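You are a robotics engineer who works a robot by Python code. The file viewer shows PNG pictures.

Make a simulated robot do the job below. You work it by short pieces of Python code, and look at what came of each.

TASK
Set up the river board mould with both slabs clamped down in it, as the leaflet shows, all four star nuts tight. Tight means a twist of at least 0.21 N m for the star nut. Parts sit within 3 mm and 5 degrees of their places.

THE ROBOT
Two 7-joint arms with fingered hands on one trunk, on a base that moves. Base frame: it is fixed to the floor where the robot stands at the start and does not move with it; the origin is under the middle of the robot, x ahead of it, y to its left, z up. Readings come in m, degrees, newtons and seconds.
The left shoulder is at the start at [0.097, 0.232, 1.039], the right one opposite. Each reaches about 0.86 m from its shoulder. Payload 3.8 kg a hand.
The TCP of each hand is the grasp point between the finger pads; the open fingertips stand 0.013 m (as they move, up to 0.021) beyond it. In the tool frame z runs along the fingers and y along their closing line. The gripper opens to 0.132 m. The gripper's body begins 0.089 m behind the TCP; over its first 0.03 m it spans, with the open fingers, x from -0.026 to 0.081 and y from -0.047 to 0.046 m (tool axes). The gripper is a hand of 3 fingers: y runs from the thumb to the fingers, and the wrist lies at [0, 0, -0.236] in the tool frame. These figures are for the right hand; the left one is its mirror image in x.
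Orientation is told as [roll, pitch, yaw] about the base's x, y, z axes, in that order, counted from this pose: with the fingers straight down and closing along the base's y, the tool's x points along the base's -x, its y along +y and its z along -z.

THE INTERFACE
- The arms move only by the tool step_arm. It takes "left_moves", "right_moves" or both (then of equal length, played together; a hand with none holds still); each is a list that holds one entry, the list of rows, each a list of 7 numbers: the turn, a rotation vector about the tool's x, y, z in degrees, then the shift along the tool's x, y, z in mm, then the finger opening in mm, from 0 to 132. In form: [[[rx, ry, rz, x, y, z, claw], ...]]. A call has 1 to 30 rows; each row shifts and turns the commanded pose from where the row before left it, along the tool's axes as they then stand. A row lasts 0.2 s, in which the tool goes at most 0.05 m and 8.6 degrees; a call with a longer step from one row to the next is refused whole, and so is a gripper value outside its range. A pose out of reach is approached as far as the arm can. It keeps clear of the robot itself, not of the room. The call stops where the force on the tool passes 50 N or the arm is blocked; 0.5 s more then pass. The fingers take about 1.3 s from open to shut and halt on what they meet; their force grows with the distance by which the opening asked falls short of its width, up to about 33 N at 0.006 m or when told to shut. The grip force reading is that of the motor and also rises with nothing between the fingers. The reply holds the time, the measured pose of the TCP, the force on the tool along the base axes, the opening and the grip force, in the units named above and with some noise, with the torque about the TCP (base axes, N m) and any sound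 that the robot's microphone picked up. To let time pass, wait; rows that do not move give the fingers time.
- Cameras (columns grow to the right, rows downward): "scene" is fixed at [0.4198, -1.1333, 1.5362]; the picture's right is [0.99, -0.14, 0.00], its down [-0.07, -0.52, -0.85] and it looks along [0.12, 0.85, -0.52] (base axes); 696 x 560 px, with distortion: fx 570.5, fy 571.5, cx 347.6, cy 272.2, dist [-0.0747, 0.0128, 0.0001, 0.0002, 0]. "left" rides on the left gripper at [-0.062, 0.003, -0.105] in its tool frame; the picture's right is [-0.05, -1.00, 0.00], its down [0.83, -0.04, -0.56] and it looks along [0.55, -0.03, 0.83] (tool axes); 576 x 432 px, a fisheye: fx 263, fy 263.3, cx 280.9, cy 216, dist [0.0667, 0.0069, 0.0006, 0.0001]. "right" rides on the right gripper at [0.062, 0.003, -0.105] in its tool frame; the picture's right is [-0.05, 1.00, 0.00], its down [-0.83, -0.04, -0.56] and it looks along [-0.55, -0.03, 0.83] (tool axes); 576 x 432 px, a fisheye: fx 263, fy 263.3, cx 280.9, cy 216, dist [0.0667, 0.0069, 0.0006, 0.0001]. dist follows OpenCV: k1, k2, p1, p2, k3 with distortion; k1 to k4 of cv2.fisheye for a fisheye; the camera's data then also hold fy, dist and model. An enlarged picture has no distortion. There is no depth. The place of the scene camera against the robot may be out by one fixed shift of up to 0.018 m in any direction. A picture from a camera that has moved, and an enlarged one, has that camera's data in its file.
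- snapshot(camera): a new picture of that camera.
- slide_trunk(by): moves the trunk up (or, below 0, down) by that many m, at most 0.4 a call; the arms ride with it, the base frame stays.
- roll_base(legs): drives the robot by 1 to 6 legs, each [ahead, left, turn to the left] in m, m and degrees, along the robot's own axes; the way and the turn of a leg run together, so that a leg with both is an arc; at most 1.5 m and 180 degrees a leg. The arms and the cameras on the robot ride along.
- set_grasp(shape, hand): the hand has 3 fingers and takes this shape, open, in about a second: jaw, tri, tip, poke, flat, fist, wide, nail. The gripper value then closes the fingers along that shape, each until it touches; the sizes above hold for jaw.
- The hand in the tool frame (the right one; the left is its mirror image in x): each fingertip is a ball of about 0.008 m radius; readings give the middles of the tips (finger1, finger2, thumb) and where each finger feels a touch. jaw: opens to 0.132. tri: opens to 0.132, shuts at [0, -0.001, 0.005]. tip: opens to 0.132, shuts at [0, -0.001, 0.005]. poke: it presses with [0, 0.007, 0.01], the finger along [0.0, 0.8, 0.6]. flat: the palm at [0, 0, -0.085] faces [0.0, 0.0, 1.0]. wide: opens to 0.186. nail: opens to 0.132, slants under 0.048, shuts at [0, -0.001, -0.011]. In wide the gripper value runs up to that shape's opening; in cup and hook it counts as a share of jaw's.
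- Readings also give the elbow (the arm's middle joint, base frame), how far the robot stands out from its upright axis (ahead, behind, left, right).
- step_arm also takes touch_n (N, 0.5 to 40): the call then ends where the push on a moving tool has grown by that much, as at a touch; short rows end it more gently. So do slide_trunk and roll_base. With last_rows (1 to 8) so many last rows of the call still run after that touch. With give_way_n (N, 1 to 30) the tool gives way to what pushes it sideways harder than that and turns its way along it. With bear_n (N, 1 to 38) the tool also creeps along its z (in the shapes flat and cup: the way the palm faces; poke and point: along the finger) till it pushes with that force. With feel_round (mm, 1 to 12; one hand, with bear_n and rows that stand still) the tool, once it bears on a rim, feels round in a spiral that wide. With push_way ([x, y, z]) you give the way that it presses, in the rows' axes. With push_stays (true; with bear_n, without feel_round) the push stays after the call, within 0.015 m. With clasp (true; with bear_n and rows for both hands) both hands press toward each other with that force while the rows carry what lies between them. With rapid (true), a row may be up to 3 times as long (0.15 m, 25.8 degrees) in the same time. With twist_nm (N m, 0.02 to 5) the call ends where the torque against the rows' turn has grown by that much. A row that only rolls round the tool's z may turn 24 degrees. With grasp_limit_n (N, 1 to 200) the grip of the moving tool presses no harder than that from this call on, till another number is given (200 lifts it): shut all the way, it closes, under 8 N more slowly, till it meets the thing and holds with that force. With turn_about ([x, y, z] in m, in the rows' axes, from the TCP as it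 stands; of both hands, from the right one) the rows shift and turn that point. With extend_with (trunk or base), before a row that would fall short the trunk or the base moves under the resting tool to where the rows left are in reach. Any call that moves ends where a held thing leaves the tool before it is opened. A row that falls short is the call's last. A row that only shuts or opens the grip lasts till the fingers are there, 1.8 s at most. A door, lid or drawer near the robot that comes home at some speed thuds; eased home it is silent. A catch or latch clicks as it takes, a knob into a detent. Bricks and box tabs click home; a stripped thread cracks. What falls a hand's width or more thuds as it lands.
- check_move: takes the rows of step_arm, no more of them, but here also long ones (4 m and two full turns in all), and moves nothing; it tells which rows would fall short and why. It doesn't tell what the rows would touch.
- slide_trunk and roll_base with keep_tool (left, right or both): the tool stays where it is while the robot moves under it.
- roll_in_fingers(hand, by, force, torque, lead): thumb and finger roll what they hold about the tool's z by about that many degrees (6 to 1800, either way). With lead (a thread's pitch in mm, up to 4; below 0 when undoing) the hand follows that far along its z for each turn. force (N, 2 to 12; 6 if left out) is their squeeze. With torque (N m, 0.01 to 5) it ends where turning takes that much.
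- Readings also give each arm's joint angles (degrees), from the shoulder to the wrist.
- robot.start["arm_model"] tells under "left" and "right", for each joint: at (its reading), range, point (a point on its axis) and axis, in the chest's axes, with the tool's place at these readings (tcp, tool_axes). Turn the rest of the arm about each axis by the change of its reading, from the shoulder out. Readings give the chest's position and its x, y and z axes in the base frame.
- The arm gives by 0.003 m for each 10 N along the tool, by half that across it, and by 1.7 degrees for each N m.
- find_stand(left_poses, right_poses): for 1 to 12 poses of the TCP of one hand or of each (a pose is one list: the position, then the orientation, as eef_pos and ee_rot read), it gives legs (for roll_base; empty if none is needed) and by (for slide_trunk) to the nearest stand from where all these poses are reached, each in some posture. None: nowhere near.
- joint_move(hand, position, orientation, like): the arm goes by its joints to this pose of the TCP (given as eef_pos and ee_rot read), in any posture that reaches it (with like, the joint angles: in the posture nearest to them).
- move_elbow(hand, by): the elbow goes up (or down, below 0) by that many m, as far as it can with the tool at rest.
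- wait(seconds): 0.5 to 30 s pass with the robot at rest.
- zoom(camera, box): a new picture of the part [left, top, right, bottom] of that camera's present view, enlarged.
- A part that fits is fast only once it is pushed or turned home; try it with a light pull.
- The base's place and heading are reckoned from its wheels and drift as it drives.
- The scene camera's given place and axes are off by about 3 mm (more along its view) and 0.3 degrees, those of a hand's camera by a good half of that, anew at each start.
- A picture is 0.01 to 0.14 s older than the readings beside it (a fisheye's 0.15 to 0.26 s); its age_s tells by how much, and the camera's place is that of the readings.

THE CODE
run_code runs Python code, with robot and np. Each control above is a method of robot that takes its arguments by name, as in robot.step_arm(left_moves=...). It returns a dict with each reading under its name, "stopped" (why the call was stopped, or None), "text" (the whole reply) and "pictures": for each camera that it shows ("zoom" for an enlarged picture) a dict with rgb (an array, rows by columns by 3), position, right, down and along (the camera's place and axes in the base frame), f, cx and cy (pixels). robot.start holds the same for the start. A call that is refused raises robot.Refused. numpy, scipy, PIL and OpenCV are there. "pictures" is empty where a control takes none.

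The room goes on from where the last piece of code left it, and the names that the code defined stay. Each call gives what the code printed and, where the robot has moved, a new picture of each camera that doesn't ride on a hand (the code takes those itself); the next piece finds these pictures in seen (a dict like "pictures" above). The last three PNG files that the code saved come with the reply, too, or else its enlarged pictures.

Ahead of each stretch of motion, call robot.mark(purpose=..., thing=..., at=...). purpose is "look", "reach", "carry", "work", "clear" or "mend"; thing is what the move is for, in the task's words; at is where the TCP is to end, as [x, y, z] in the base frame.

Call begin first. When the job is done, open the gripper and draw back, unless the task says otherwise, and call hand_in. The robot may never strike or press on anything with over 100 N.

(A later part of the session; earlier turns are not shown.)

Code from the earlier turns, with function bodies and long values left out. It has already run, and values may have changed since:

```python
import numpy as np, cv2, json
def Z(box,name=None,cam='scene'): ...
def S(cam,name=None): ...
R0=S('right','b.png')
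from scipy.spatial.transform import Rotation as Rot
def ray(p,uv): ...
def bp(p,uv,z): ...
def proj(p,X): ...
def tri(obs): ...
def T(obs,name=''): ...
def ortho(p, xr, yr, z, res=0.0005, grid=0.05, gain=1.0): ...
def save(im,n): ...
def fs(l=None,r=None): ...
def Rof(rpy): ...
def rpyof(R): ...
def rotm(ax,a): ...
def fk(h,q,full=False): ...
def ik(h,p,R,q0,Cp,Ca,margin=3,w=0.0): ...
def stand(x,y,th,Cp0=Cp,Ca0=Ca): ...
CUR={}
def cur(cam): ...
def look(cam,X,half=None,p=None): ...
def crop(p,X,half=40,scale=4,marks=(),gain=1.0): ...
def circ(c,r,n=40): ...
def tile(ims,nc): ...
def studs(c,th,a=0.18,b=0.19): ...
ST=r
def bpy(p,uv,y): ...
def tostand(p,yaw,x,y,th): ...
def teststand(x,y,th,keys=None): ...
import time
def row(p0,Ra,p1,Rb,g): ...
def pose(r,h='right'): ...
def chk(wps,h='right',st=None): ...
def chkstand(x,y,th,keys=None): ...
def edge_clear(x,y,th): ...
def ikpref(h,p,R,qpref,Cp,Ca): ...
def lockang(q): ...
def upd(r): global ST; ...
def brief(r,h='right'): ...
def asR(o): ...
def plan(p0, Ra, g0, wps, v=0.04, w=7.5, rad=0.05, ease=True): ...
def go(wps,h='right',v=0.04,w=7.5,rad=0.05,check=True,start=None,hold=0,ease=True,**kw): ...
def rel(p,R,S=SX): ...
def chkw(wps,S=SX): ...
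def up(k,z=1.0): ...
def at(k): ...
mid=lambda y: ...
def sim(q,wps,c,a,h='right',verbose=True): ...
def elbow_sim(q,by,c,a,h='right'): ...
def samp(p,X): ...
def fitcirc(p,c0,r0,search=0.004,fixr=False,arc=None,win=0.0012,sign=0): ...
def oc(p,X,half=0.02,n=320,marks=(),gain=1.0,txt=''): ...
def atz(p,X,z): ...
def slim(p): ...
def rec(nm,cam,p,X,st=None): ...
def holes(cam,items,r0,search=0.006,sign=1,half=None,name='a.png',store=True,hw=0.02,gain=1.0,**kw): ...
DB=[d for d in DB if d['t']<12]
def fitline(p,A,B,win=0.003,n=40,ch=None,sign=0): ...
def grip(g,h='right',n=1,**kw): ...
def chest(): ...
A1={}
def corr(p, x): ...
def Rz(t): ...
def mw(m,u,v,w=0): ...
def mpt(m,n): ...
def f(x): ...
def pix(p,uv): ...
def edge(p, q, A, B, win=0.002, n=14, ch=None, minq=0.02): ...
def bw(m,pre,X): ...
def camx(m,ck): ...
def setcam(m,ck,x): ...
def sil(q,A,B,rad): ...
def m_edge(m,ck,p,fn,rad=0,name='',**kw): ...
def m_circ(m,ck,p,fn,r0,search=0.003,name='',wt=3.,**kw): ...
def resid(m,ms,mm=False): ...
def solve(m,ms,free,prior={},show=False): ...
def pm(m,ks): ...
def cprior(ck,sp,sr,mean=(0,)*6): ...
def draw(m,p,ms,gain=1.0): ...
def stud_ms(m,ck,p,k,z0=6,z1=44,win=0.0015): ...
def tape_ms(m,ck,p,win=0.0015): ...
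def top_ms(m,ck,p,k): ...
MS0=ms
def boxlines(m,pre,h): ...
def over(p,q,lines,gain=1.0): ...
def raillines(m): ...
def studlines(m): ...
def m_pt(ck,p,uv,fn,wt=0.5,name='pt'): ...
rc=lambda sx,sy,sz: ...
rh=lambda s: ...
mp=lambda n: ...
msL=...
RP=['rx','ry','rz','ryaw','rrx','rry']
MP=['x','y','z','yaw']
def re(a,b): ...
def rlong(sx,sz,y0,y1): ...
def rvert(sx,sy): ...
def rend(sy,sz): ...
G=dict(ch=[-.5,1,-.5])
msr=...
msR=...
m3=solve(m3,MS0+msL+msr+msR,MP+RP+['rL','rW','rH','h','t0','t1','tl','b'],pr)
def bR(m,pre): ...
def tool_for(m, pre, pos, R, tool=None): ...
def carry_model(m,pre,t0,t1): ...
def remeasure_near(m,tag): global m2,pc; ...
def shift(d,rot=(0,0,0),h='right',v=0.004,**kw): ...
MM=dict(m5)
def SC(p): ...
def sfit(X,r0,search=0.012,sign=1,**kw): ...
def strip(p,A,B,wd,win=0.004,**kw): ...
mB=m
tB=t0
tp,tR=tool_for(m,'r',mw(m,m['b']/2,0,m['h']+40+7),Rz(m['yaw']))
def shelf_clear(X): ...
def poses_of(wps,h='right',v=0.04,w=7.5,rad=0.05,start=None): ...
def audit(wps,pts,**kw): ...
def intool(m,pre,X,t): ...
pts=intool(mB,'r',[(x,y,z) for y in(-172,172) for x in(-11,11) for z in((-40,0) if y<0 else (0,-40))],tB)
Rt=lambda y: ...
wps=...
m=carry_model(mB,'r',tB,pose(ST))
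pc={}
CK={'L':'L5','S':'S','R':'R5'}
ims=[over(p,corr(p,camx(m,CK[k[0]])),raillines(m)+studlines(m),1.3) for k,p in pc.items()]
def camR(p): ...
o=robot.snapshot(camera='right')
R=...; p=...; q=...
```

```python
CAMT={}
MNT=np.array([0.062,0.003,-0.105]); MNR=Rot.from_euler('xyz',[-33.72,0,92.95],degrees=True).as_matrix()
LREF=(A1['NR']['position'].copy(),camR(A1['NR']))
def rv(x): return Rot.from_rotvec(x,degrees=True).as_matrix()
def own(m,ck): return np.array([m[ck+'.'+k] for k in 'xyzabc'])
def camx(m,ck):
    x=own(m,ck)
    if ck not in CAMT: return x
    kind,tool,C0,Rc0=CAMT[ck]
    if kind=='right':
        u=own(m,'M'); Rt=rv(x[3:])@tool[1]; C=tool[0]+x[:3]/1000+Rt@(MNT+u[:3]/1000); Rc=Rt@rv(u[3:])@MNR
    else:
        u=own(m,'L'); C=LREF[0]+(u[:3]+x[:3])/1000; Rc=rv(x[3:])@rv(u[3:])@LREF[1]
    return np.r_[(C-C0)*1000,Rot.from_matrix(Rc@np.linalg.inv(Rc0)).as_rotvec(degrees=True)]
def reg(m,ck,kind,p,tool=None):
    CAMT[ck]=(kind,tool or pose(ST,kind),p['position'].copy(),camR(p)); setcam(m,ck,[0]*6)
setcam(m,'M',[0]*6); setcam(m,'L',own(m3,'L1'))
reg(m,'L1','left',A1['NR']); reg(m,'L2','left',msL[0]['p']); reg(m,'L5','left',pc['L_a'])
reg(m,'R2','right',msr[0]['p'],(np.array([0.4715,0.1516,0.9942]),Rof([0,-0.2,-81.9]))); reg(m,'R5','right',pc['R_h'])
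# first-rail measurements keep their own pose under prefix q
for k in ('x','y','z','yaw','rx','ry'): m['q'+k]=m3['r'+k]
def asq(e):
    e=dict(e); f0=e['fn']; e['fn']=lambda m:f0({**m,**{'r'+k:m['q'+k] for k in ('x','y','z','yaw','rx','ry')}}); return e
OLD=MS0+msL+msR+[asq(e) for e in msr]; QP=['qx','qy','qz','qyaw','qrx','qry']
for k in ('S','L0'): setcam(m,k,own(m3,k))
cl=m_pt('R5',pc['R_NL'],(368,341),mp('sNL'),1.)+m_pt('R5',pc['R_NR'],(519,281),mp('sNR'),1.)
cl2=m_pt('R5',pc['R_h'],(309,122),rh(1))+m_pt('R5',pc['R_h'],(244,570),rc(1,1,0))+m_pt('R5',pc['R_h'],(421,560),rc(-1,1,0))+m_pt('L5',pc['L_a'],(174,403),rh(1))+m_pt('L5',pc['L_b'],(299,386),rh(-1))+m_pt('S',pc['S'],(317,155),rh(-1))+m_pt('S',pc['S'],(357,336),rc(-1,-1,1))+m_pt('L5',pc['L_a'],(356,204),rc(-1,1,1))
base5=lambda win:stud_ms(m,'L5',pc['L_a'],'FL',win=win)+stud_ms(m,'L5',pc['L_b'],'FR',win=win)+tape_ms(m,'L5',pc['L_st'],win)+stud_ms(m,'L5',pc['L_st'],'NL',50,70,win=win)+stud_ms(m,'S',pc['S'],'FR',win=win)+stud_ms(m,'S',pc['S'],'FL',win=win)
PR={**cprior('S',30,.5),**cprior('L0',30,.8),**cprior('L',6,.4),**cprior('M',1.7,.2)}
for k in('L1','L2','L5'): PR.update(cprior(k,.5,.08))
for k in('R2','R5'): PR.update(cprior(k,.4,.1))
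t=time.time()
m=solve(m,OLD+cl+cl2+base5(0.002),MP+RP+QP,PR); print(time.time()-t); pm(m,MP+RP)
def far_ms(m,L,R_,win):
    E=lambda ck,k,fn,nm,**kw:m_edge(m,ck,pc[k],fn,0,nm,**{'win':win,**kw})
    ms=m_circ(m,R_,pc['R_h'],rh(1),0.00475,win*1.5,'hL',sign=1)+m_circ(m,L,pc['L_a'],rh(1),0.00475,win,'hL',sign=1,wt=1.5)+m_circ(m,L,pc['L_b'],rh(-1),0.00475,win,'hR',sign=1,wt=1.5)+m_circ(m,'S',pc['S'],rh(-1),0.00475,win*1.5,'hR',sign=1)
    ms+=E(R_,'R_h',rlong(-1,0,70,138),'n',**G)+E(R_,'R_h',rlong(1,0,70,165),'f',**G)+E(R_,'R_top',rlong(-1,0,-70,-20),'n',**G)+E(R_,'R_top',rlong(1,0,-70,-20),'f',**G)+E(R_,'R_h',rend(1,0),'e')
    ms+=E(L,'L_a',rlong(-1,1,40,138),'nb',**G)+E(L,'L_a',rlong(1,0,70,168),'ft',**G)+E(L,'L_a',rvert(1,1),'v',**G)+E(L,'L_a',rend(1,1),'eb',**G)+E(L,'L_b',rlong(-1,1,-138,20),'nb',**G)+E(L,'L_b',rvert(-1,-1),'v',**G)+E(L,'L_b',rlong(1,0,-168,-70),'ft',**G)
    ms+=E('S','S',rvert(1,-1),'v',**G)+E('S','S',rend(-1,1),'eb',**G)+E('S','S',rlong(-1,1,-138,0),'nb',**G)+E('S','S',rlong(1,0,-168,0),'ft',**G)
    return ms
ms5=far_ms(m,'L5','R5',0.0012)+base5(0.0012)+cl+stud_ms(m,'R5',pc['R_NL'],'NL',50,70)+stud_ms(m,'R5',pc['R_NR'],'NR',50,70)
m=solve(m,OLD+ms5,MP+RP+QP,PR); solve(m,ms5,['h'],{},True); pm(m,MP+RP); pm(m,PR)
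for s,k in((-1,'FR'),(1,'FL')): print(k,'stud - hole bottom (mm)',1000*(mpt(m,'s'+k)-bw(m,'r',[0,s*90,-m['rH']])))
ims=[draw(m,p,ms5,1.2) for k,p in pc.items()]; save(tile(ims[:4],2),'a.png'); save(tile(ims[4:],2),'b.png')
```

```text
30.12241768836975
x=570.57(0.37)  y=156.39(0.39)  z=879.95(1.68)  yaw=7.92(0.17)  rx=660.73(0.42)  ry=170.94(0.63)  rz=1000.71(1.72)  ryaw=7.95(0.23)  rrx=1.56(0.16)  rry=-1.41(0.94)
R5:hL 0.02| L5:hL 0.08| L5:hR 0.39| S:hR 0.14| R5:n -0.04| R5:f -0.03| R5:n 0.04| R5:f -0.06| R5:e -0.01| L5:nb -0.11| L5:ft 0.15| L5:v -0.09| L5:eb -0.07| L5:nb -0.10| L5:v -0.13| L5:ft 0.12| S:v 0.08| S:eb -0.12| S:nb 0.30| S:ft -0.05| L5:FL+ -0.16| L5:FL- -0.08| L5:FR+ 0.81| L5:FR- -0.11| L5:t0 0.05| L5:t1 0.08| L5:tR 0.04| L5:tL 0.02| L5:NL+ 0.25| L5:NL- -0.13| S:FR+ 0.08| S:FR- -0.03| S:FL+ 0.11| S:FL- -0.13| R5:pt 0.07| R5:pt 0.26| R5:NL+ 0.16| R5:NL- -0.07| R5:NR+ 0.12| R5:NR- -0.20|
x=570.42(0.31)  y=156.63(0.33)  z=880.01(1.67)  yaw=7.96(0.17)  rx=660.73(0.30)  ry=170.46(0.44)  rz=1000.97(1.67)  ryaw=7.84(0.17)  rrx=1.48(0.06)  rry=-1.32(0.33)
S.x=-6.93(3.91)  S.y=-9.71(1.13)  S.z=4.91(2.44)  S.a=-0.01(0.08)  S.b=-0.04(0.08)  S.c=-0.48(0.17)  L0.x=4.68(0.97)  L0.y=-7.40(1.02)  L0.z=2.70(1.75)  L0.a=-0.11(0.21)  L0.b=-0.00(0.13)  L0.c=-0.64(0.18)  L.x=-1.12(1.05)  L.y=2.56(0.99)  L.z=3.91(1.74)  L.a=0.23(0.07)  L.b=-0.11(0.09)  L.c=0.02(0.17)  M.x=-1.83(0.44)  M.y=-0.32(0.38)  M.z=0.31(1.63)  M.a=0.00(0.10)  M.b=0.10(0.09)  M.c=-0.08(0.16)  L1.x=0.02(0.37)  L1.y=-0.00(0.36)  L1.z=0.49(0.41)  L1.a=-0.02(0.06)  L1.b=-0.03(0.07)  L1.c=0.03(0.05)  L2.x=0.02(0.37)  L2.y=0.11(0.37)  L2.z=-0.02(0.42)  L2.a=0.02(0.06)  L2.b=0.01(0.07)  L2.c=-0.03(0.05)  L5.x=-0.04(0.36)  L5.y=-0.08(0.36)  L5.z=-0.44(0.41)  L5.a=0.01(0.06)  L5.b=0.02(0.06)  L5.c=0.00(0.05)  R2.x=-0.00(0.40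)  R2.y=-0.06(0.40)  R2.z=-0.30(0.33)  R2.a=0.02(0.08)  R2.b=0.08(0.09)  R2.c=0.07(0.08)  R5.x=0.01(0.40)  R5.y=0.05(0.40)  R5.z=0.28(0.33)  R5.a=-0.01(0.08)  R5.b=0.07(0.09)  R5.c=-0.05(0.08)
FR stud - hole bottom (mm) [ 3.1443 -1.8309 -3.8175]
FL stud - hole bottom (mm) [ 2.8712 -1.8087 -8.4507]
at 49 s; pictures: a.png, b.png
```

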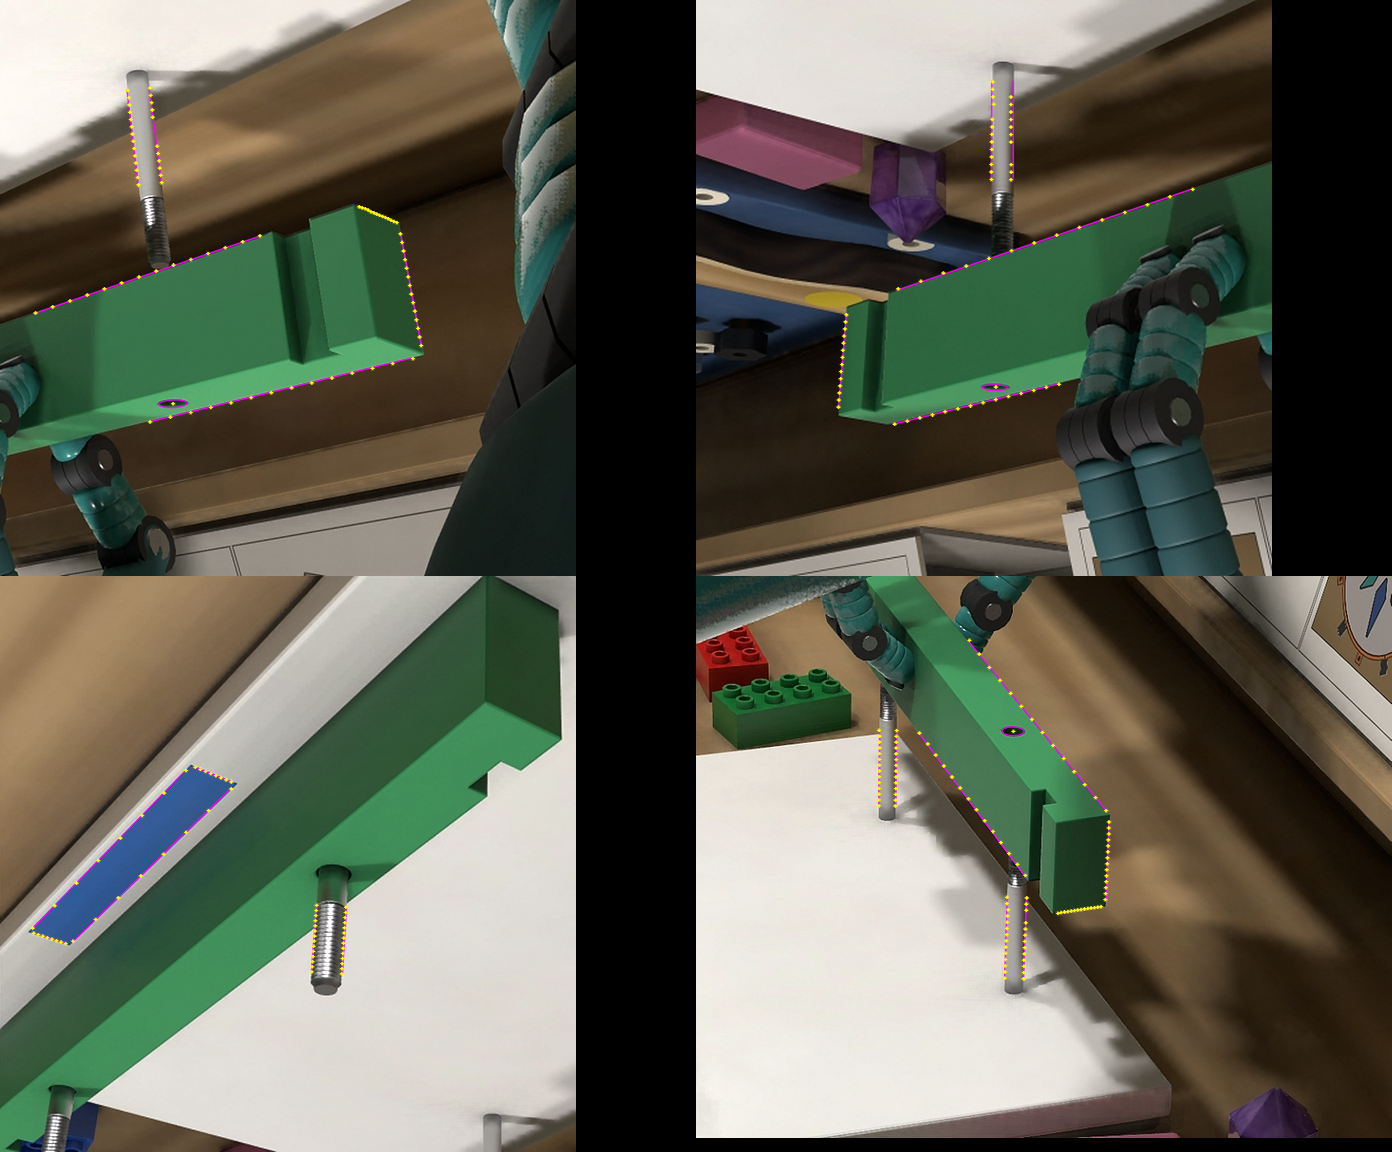

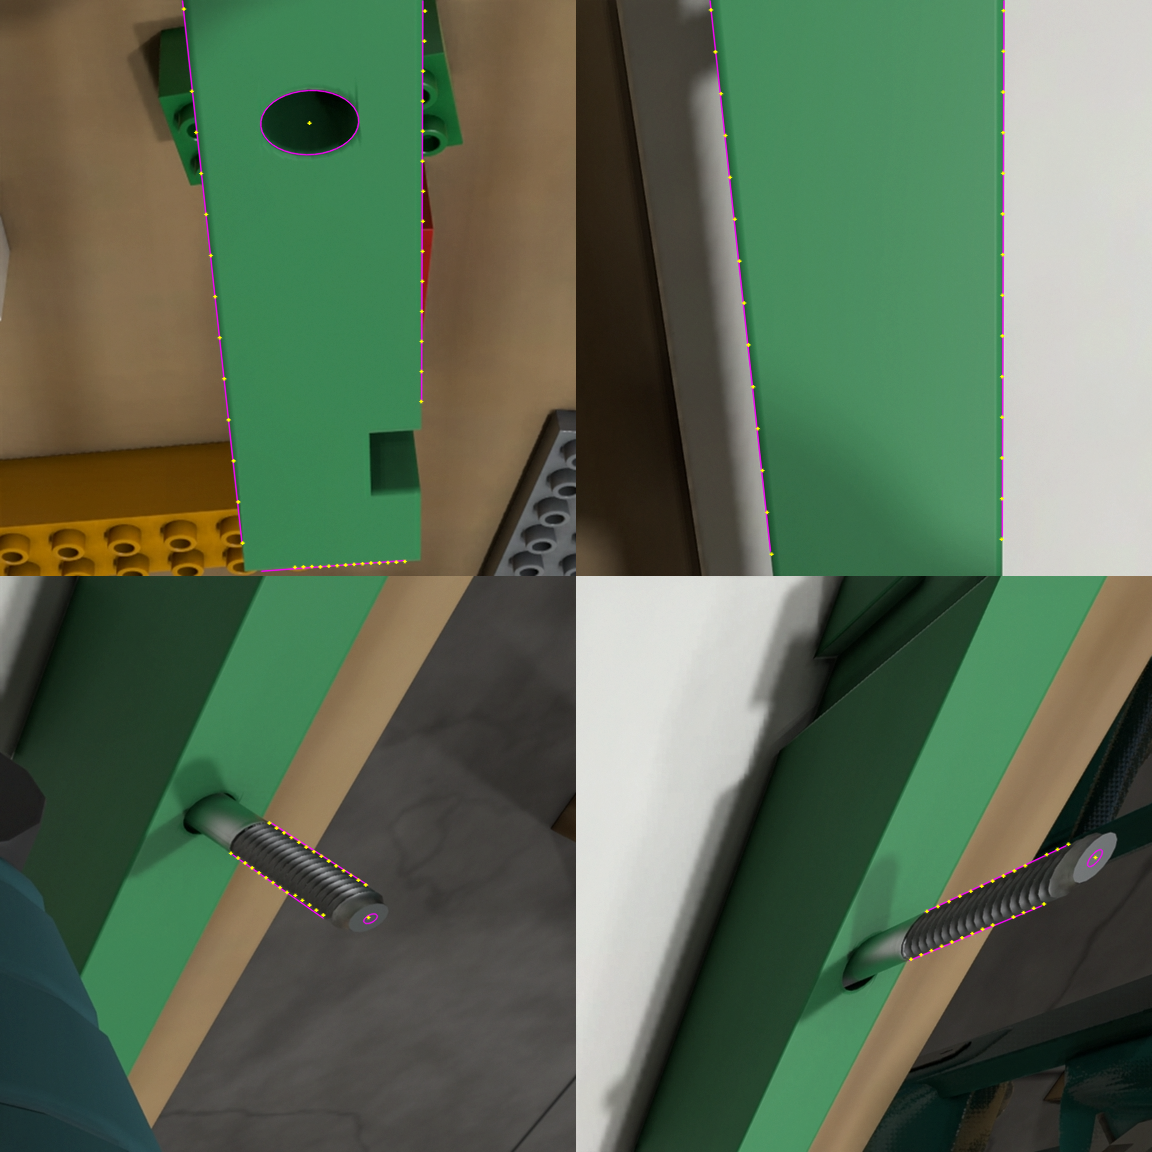

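```python
MM=dict(m); MM.pop('_sd'); CAL=OLD+ms5; PRCAL=dict(PR)
t0=pose(ST)
tp,tR=tool_for(m,'r',mw(m,m['b']/2,0,m['h']+40+3),Rz(m['yaw'])); print(tp,rpyof(tR))
r=go([(tp,tR)],v=0.003,hold=2)
m=carry_model(m,'r',t0,pose(ST))
NK=[10]
def fresh(m):
    NK[0]+=1; L,R_='L%d'%NK[0],'R%d'%NK[0]
    reg(m,L,'left',cur('left')); reg(m,R_,'right',cur('right')); cur('scene')
    return L,R_,{**cprior(L,.5,.08),**cprior(R_,.4,.1)}
L,R_,prr=fresh(m); pc={}
pc['L_a']=look('left',bw(m,'r',[0,130,-35]),48); pc['L_b']=look('left',bw(m,'r',[0,-100,-45]),42); pc['L_st']=look('left',mpt(m,'bNL')+[0,-0.02,0.03],50)
pc['S']=look('scene',bw(m,'r',[0,-110,-50]),48)
pc['R_h']=look('right',bw(m,'r',[0,115,0]),42); pc['R_top']=Z([215,0,335,110],None,'right'); pc['R_NL']=look('right',mw(m,-95,90,55),40); pc['R_NR']=look('right',mw(m,-95,-90,55),40)
for win in (0.0018,0.001):
    ms=far_ms(m,L,R_,win)+stud_ms(m,L,pc['L_a'],'FL',win=win)+stud_ms(m,L,pc['L_b'],'FR',win=win)+tape_ms(m,L,pc['L_st'],win)+stud_ms(m,L,pc['L_st'],'NL',50,70,win=win)+stud_ms(m,R_,pc['R_NL'],'NL',50,70,win)+stud_ms(m,R_,pc['R_NR'],'NR',50,70,win)
    m=solve(m,ms,RP,prr,win<0.0015)
pm(m,RP); pm(m,prr)
for s,k in((-1,'FR'),(1,'FL')): print(k,'stud - hole bottom (mm)',1000*(mpt(m,'s'+k)-bw(m,'r',[0,s*90,-m['rH']])))
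```

```text
[0.6624 0.1936 0.9888] [ 2.5157  3.0781 97.8558]
t 50.0 pos [0.6621 0.1936 0.9888] rot [2.3, 3.4, 97.8] F [0.1, 0.6, -3.2] M [0.07, 0.04, 0.0] w 0.0181 gf 32.9 q [107.7, 25.0, -68.0, 57.1, 91.0, -100.7, -106.0] stopped: None
   > right_touch: [[0.0117, 0.0125, 0.0046], [-0.0115, 0.0123, 0.0048], [-0.0003, -0.0104, 0.0027]]
   > right joints allow a turn about the tool's z of: [280.0, -60.0]
R11:hL 0.05| L11:hL 0.03| L11:hR 0.32| S:hR 0.13| R11:n -0.04| R11:f -0.00| R11:n 0.00| R11:f -0.05| R11:e 0.02| L11:nb -0.08| L11:ft 0.17| L11:v -0.04| L11:eb -0.03| L11:nb -0.17| L11:v -0.27| L11:ft 0.08| S:v -0.00| S:eb -0.19| S:nb 0.28| S:ft -0.11| L11:FL+ -0.19| L11:FL- -0.10| L11:FR+ 0.06| L11:FR- 0.06| L11:t0 0.06| L11:t1 0.08| L11:tR 0.06| L11:tL 0.07| L11:NL+ 0.24| L11:NL- -0.15| R11:NL+ 0.13| R11:NL- -0.11| R11:NR+ 0.16| R11:NR- -0.15|
rx=664.97(0.12)  ry=170.25(0.17)  rz=997.12(0.15)  ryaw=7.94(0.05)  rrx=-0.04(0.05)  rry=-0.12(0.32)
L11.x=-0.19(0.22)  L11.y=0.09(0.25)  L11.z=-0.59(0.35)  L11.a=0.01(0.04)  L11.b=-0.00(0.05)  L11.c=0.01(0.03)  R11.x=0.71(0.13)  R11.y=0.26(0.19)  R11.z=-0.20(0.21)  R11.a=0.01(0.07)  R11.b=-0.00(0.09)  R11.c=-0.03(0.05)
FR stud - hole bottom (mm) [-0.5113 -0.4428 -2.3191]
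FL stud - hole bottom (mm) [-0.5788 -0.4522 -2.1908]
at 50 s; pictures: scene, 386_zoom.png, 387_zoom.png, 388_zoom.png
```

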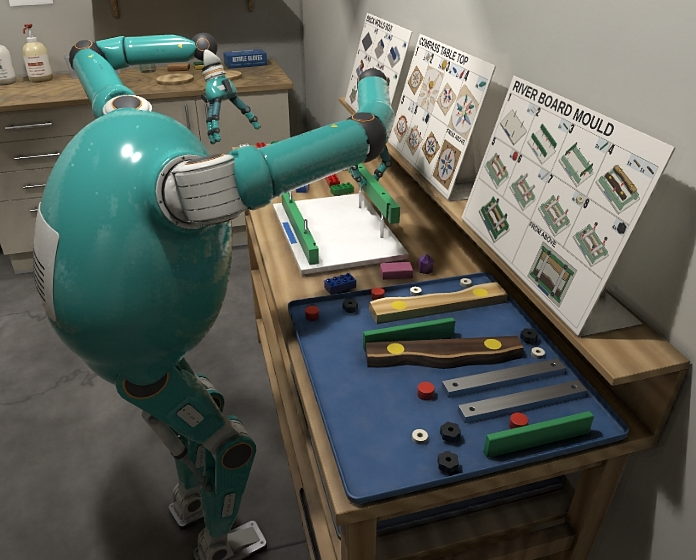

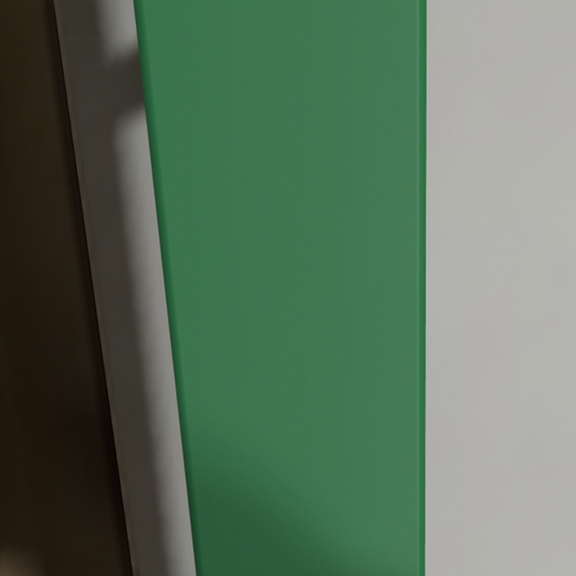

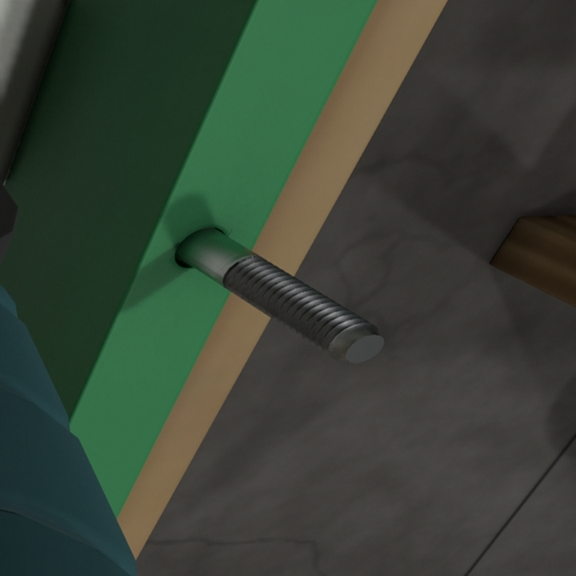

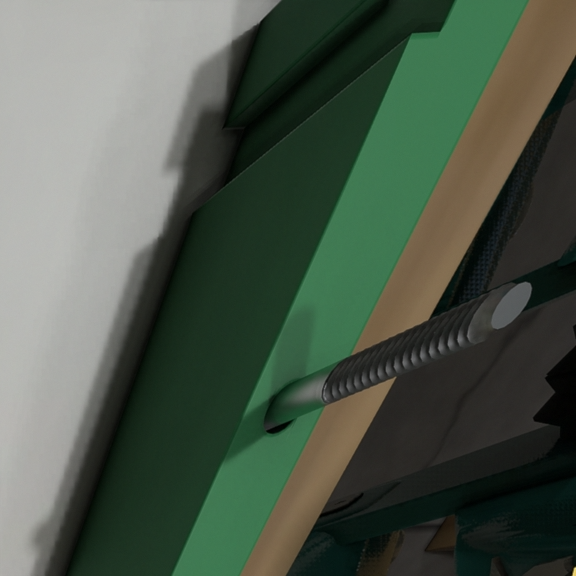

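```python
p,R=pose(ST)
r=go([(p+[-0.0003,-0.0003,-0.003],R),(p+[-0.0003,-0.0003,-0.0795],R)],v=0.004,rad=0.001,touch_n=7,hold=2)
cur('left'); save(look('left',mw(m,60,0,20),80)['rgb'],'a.png')
```

```text
t 51.3 pos [0.6622 0.1953 0.986 ] rot [2.3, 3.4, 97.8] F [-0.3, -0.4, -2.8] M [0.08, 0.0, 0.01] w 0.0185 gf 33.4 q [107.5, 24.7, -67.9, 56.8, 90.7, -100.6, -106.2] stopped: stopped in row 4 (right hand): the force on the tool changed by as much as was asked; the commanded pose now lies on the row's line, as far along as the tool got
   > right_touch: [[0.0125, 0.0126, 0.0041], [-0.0117, 0.0107, 0.0039], [0.0001, -0.01, 0.0027]]
   > right joints allow a turn about the tool's z of: [280.0, -60.0]
   > stopped in row 4 (right hand): the force on the tool changed by as much as was asked; the commanded pose now lies on the row's line, as far along as the tool got
at 51 s; pictures: scene, a.png
```

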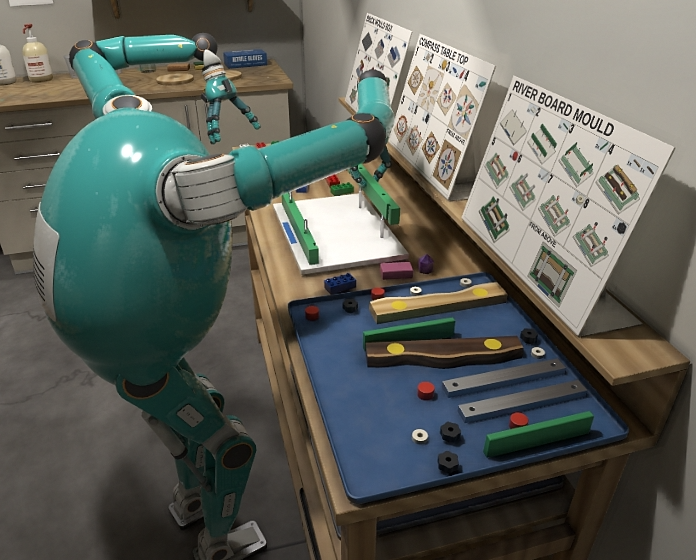

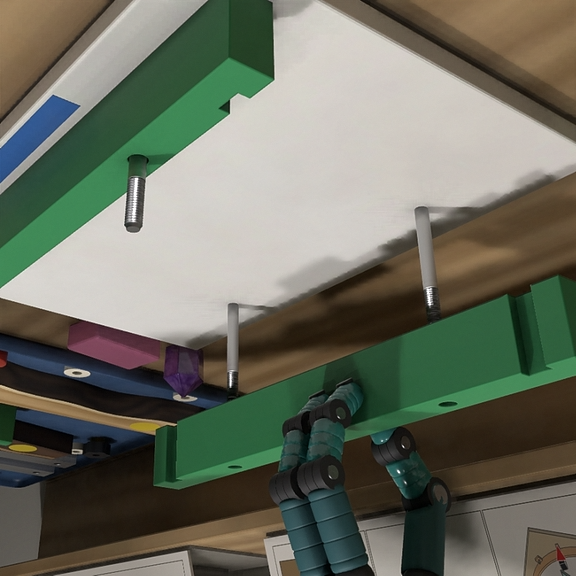

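```python
p,R=pose(ST)
r=go([(p+[-0.0004,-0.002,0.0003],R)],v=0.002,hold=1)
p,R=pose(ST)
if abs(p[1]-0.1932)<0.0009:
    r=go([(p+[0,0,-0.010],R)],v=0.003,touch_n=7,hold=1)
```

```text
t 52.0 pos [0.6616 0.1913 0.9856] rot [2.3, 3.4, 97.8] F [0.2, 0.7, -3.7] M [0.06, 0.01, -0.04] w 0.0186 gf 32.6 q [107.2, 25.4, -67.7, 58.0, 90.7, -100.6, -105.7] stopped: None
   > right_touch: [[0.0119, 0.0115, 0.0059], [-0.0124, 0.0116, 0.0042], [-0.0002, -0.0104, 0.0034]]
   > right joints allow a turn about the tool's z of: [280.0, -60.0]
at 52 s; pictures: scene
```

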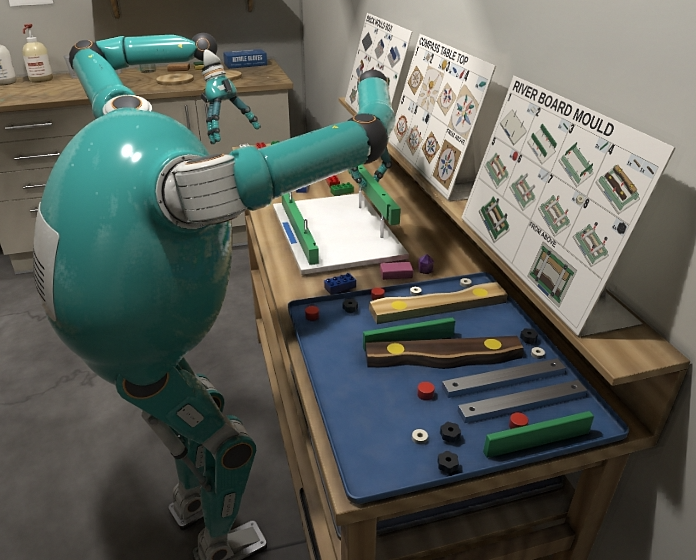

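```python
def far_measure(m):
    global pc
    L,R_,prr=fresh(m); pc={}
    pc['L_a']=look('left',bw(m,'r',[0,130,-35]),48); pc['L_b']=look('left',bw(m,'r',[0,-100,-45]),42); pc['L_st']=look('left',mpt(m,'bNL')+[0,-0.02,0.03],50)
    pc['S']=look('scene',bw(m,'r',[0,-110,-50]),48)
    pc['R_h']=look('right',bw(m,'r',[0,115,0]),42); pc['R_top']=Z([215,0,335,110],None,'right'); pc['R_NL']=look('right',mw(m,-95,90,55),40); pc['R_NR']=look('right',mw(m,-95,-90,55),40)
    for win in (0.0022,0.001):
        ms=far_ms(m,L,R_,win)+stud_ms(m,L,pc['L_a'],'FL',win=win)+stud_ms(m,L,pc['L_b'],'FR',win=win)+tape_ms(m,L,pc['L_st'],win)+stud_ms(m,L,pc['L_st'],'NL',50,70,win=win)+stud_ms(m,R_,pc['R_NL'],'NL',50,70,win)+stud_ms(m,R_,pc['R_NR'],'NR',50,70,win)
        m=solve(m,ms,RP,prr,win<0.0015)
    pm(m,RP); pm(m,prr)
    for s,k in((-1,'FR'),(1,'FL')): print(k,'stud - hole bottom (mm)',1000*(mpt(m,'s'+k)-bw(m,'r',[0,s*90,-m['rH']])))
    ims=[draw(m,p,ms,1.2) for k,p in pc.items()]; save(tile(ims[:4],2),'a.png')
    return m
m=far_measure(carry_model(m,'r',(np.array([0.6621,0.1936,0.9888]),Rof([2.3,3.4,97.8])),pose(ST)))
```

```text
R12:hL 0.06| L12:hL 0.13| L12:hR 0.34| S:hR 0.26| R12:n -0.04| R12:f -0.01| R12:n 0.02| R12:f -0.09| R12:e 0.02| L12:nb -0.07| L12:ft 0.18| L12:v -0.03| L12:eb -0.05| L12:nb -0.08| L12:v -0.25| L12:ft 0.01| S:v -0.04| S:eb -0.10| S:nb 0.30| S:ft -0.03| L12:FL+ -0.11| L12:FL- 0.02| L12:FR+ 0.02| L12:FR- 0.11| L12:t0 0.05| L12:t1 0.07| L12:tR 0.08| L12:tL 0.01| L12:NL+ 0.24| L12:NL- -0.15| R12:NL+ 0.11| R12:NL- -0.14| R12:NR+ 0.18| R12:NR- -0.12|
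rx=665.45(0.14)  ry=168.54(0.17)  rz=994.72(0.13)  ryaw=7.90(0.05)  rrx=-0.03(0.05)  rry=-0.17(0.35)
L12.x=-0.12(0.22)  L12.y=-0.03(0.24)  L12.z=-0.58(0.35)  L12.a=-0.01(0.04)  L12.b=-0.00(0.05)  L12.c=0.02(0.03)  R12.x=1.49(0.15)  R12.y=0.96(0.19)  R12.z=0.36(0.21)  R12.a=0.06(0.07)  R12.b=-0.00(0.09)  R12.c=-0.08(0.05)
FR stud - hole bottom (mm) [-0.9612  1.2559  0.0979]
FL stud - hole bottom (mm) [-1.1442  1.2304  0.1844]
at 52 s; pictures: a.png
```

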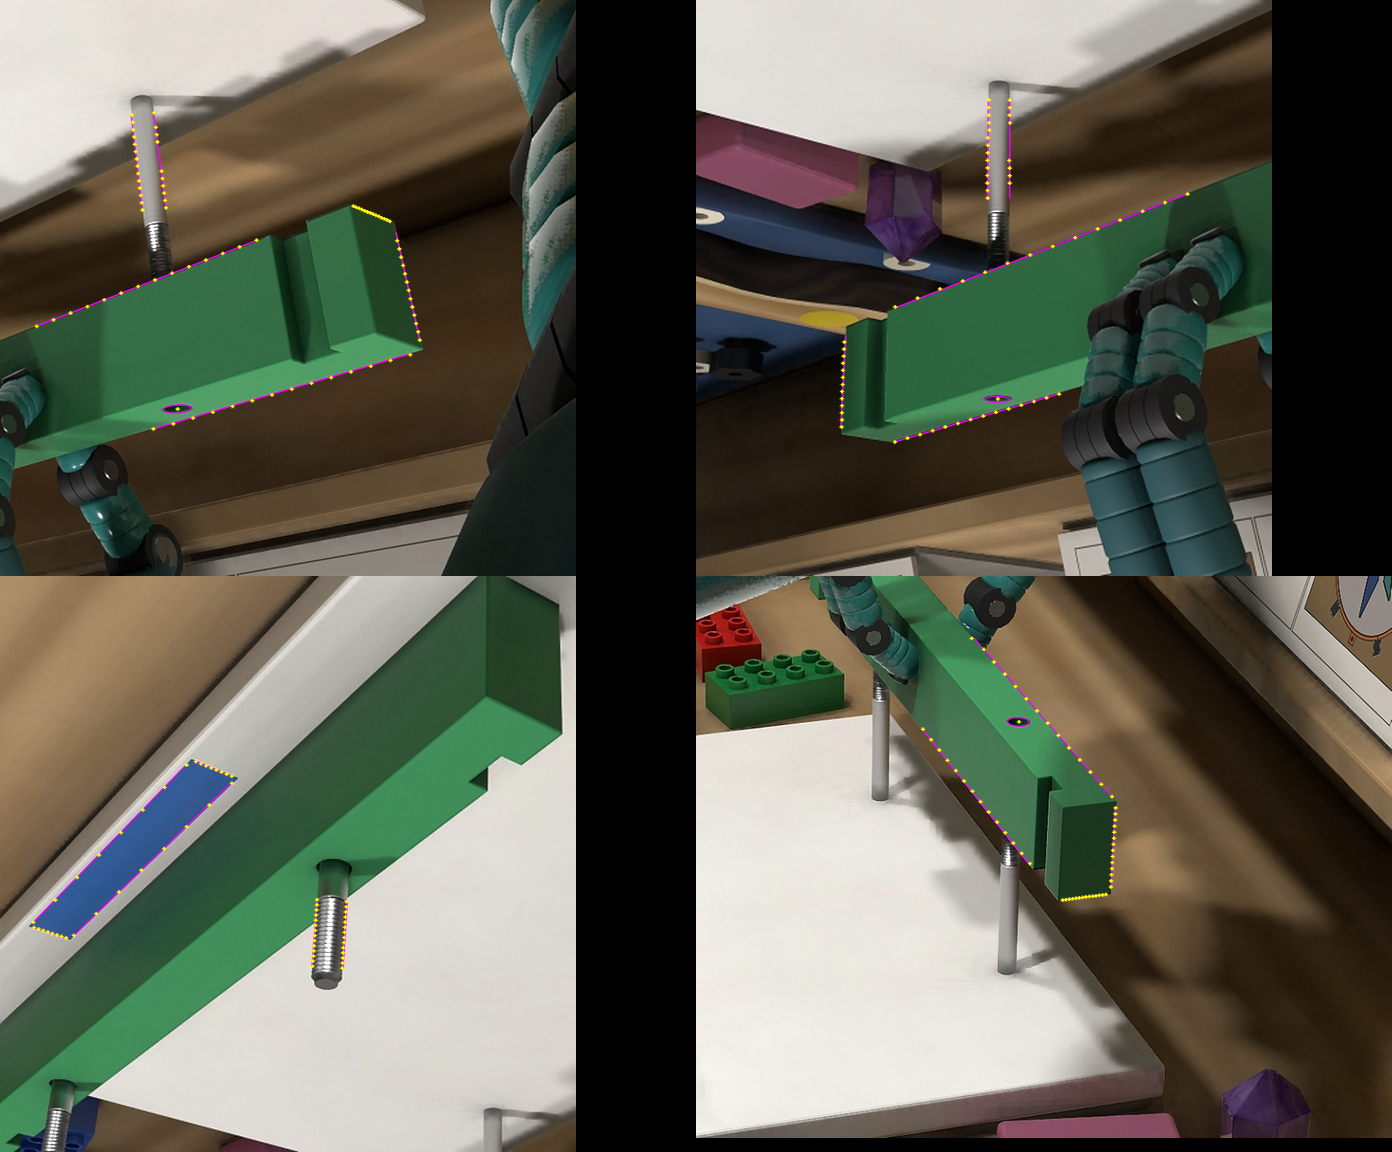

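```python
p,R=pose(ST)
r=go([(p+[-0.001,0.0006,0],R),(p+[-0.001,0.0006,-0.008],R)],v=0.0015,rad=0.0002,touch_n=7,hold=1)
```

```text
t 54.0 pos [0.6616 0.1926 0.9789] rot [2.3, 3.4, 97.8] F [-0.3, -0.3, -3.1] M [0.1, -0.01, 0.03] w 0.0186 gf 32.5 q [106.5, 25.2, -67.9, 58.3, 90.2, -100.1, -105.5] stopped: None
   > right_touch: [[0.0118, 0.0124, 0.0051], [-0.0118, 0.0125, 0.0044], [0.0, -0.0091, 0.0033]]
   > right joints allow a turn about the tool's z of: [270.0, -60.0]
at 54 s; pictures: scene
```

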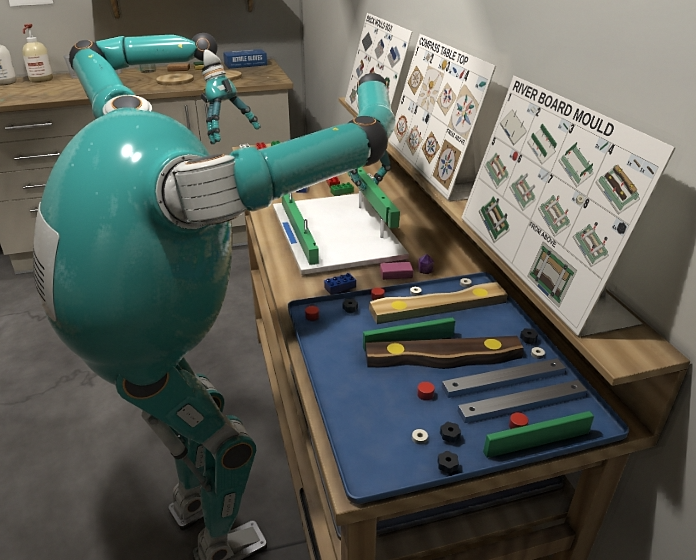

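```python
p,R=pose(ST)
r=go([((p[0],p[1],0.908),R)],v=0.005,touch_n=8,hold=2)
cur('left'); save(look('left',mw(m,60,0,20),80)['rgb'],'a.png'); save(cur('right')['rgb'],'b.png')
```

```text
t 55.8 pos [0.661  0.1934 0.9622] rot [2.3, 3.4, 97.8] F [0.1, 0.2, -2.4] M [0.05, 0.0, 0.02] w 0.0179 gf 33.1 q [104.9, 24.9, -68.0, 58.8, 89.1, -98.9, -105.3] stopped: stopped in row 6 (right hand): the force on the tool changed by as much as was asked; the commanded pose now lies on the row's line, as far along as the tool got
   > right_touch: [[0.0119, 0.0117, 0.0051], [-0.012, 0.0104, 0.0044], [0.0002, -0.0118, 0.0043]]
   > right joints allow a turn about the tool's z of: [270.0, -60.0]
   > stopped in row 6 (right hand): the force on the tool changed by as much as was asked; the commanded pose now lies on the row's line, as far along as the tool got
at 56 s; pictures: scene, a.png, b.png
```

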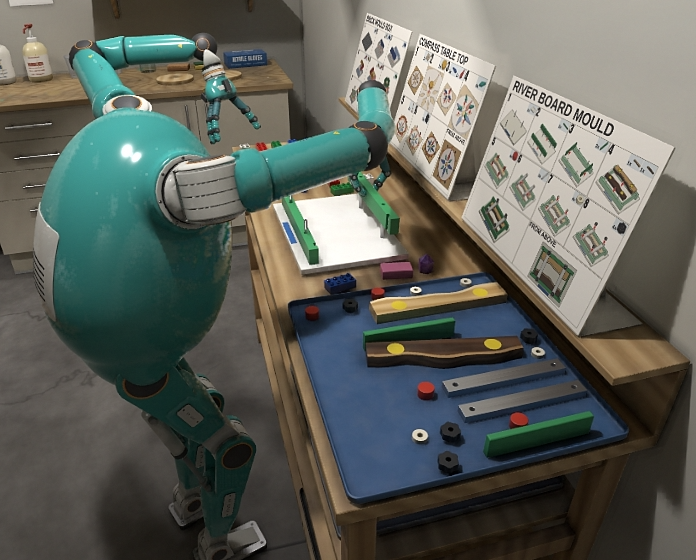

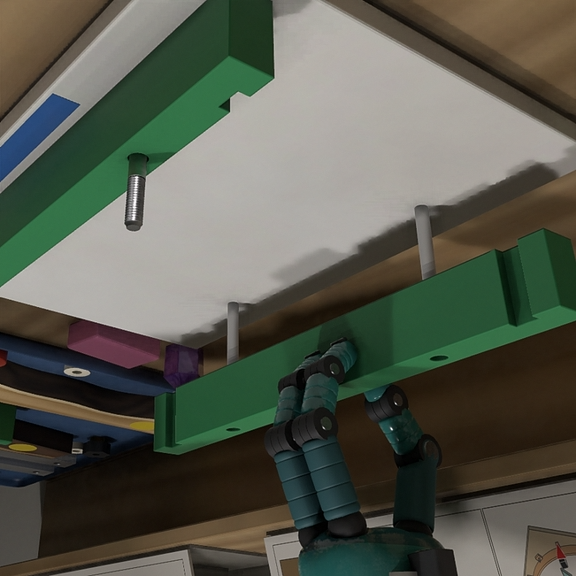

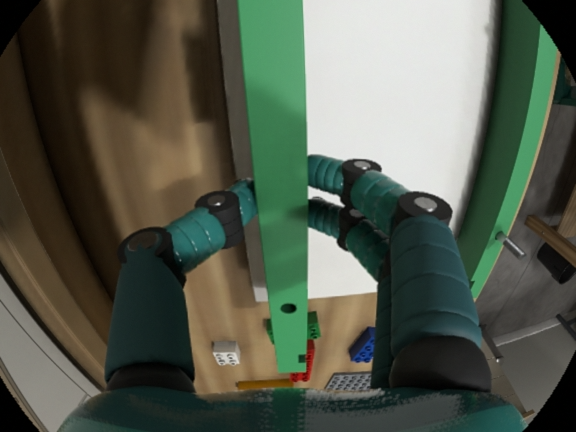

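```python
mprev=m
m=carry_model(m,'r',(np.array([0.6616,0.1913,0.9856]),Rof([2.3,3.4,97.8])),pose(ST))
m=far_measure(m)
for s,k in((-1,'FR'),(1,'FL')): print(k,'stud - hole top (mm)',1000*(mpt(m,'s'+k)-bw(m,'r',[0,s*90,0])))
```

```text
R13:hL 0.09| L13:hL 0.46| L13:hR 0.52| S:hR 0.49| R13:n -0.07| R13:f -0.03| R13:n -0.12| R13:f 0.10| R13:e 0.20| L13:nb 0.13| L13:ft 0.18| L13:v -0.10| L13:eb -0.00| L13:nb -0.07| L13:v 0.09| L13:ft 0.03| S:v 0.22| S:eb 0.10| S:nb 0.30| S:ft 0.01| L13:FL+ -0.09| L13:FL- -0.05| L13:FR+ 0.08| L13:FR- 0.08| L13:t0 -0.00| L13:t1 0.02| L13:tR 0.00| L13:tL -0.02| L13:NL+ 0.24| L13:NL- -0.15| R13:NL+ 0.23| R13:NR+ 0.10| R13:NR- -0.18|
rx=664.68(0.15)  ry=169.48(0.18)  rz=970.45(0.15)  ryaw=8.15(0.05)  rrx=0.17(0.05)  rry=1.15(0.40)
L13.x=0.17(0.22)  L13.y=0.05(0.25)  L13.z=-0.62(0.35)  L13.a=-0.04(0.04)  L13.b=0.07(0.05)  L13.c=0.04(0.03)  R13.x=0.41(0.17)  R13.y=-0.75(0.20)  R13.z=0.49(0.24)  R13.a=0.26(0.08)  R13.b=0.06(0.10)  R13.c=0.15(0.05)
FR stud - hole bottom (mm) [ 0.3434  0.2589 24.6693]
FL stud - hole bottom (mm) [ 0.9334  0.3432 24.1419]
FR stud - hole top (mm) [ -0.4656   0.2615 -15.3226]
FL stud - hole top (mm) [  0.1244   0.3457 -15.85  ]
at 56 s; pictures: a.png
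```

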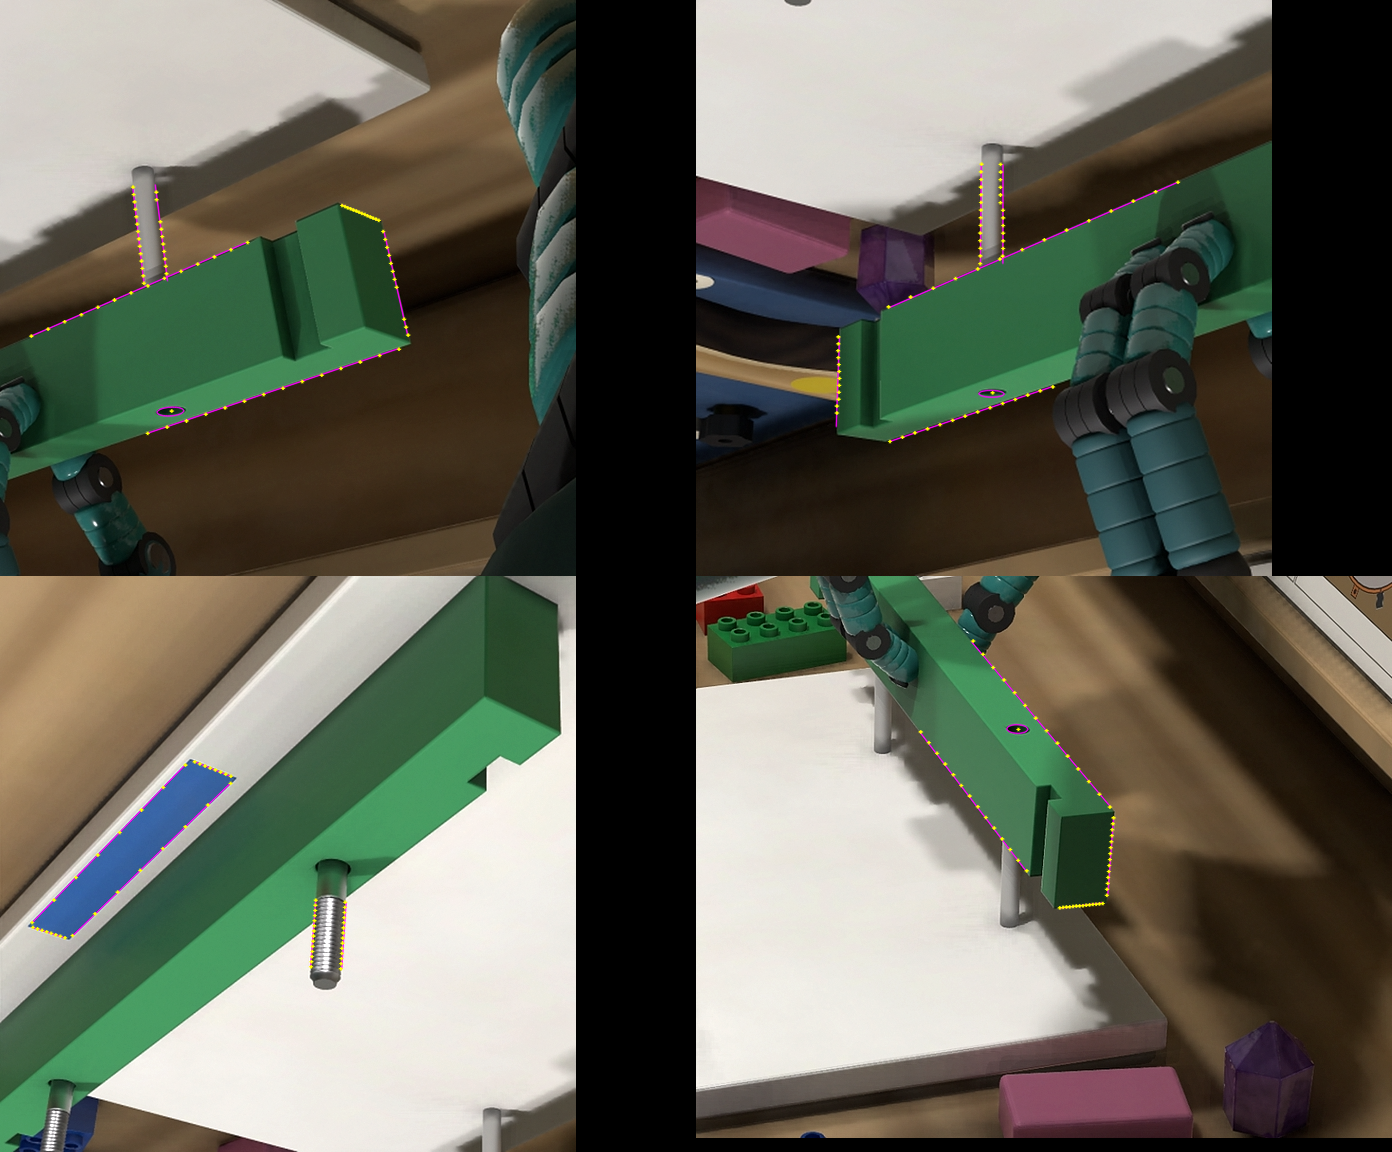

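```python
p,R=pose(ST); Rn=Rz(-0.15)@R
r=go([(p+[0.0008,0.0002,0.0003],Rn),(p+[0.0008,0.0002,-0.005],Rn)],v=0.0015,rad=0.0002,touch_n=8,hold=0)
if not r['stopped']:
    p,R=pose(ST); r=go([((p[0],p[1],0.908),R)],v=0.005,touch_n=8,hold=2)
cur('left'); save(look('left',mw(m,60,0,20),80)['rgb'],'a.png')
```

```text
t 57.2 pos [0.6621 0.1932 0.9571] rot [2.4, 3.4, 97.8] F [-2.0, -1.2, -2.8] M [0.06, -0.01, -0.03] w 0.0179 gf 33.1 q [104.5, 24.7, -68.2, 58.4, 88.9, -98.6, -105.6] stopped: None
   > right_touch: [[0.0126, 0.0111, 0.0049], [-0.0113, 0.0116, 0.0049], [-0.0004, -0.0117, 0.004]]
   > right joints allow a turn about the tool's z of: [280.0, -60.0]
t 60.5 pos [0.6621 0.194  0.9129] rot [2.1, 3.6, 97.8] F [-3.9, 0.1, 0.7] M [0.01, -0.07, -0.04] w 0.0178 gf 32.6 q [100.5, 23.3, -69.3, 58.4, 86.0, -95.0, -105.7] stopped: stopped in row 14 (right hand): the force on the tool changed by as much as was asked; the commanded pose now lies on the row's line, as far along as the tool got
   > right_touch: [[0.0122, 0.0109, 0.0043], [-0.0125, 0.0112, 0.0049], [-0.0004, -0.0109, 0.0043]]
   > right joints allow a turn about the tool's z of: [280.0, -60.0]
   > stopped in row 14 (right hand): the force on the tool changed by as much as was asked; the commanded pose now lies on the row's line, as far along as the tool got
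at 60 s; pictures: scene, a.png
```

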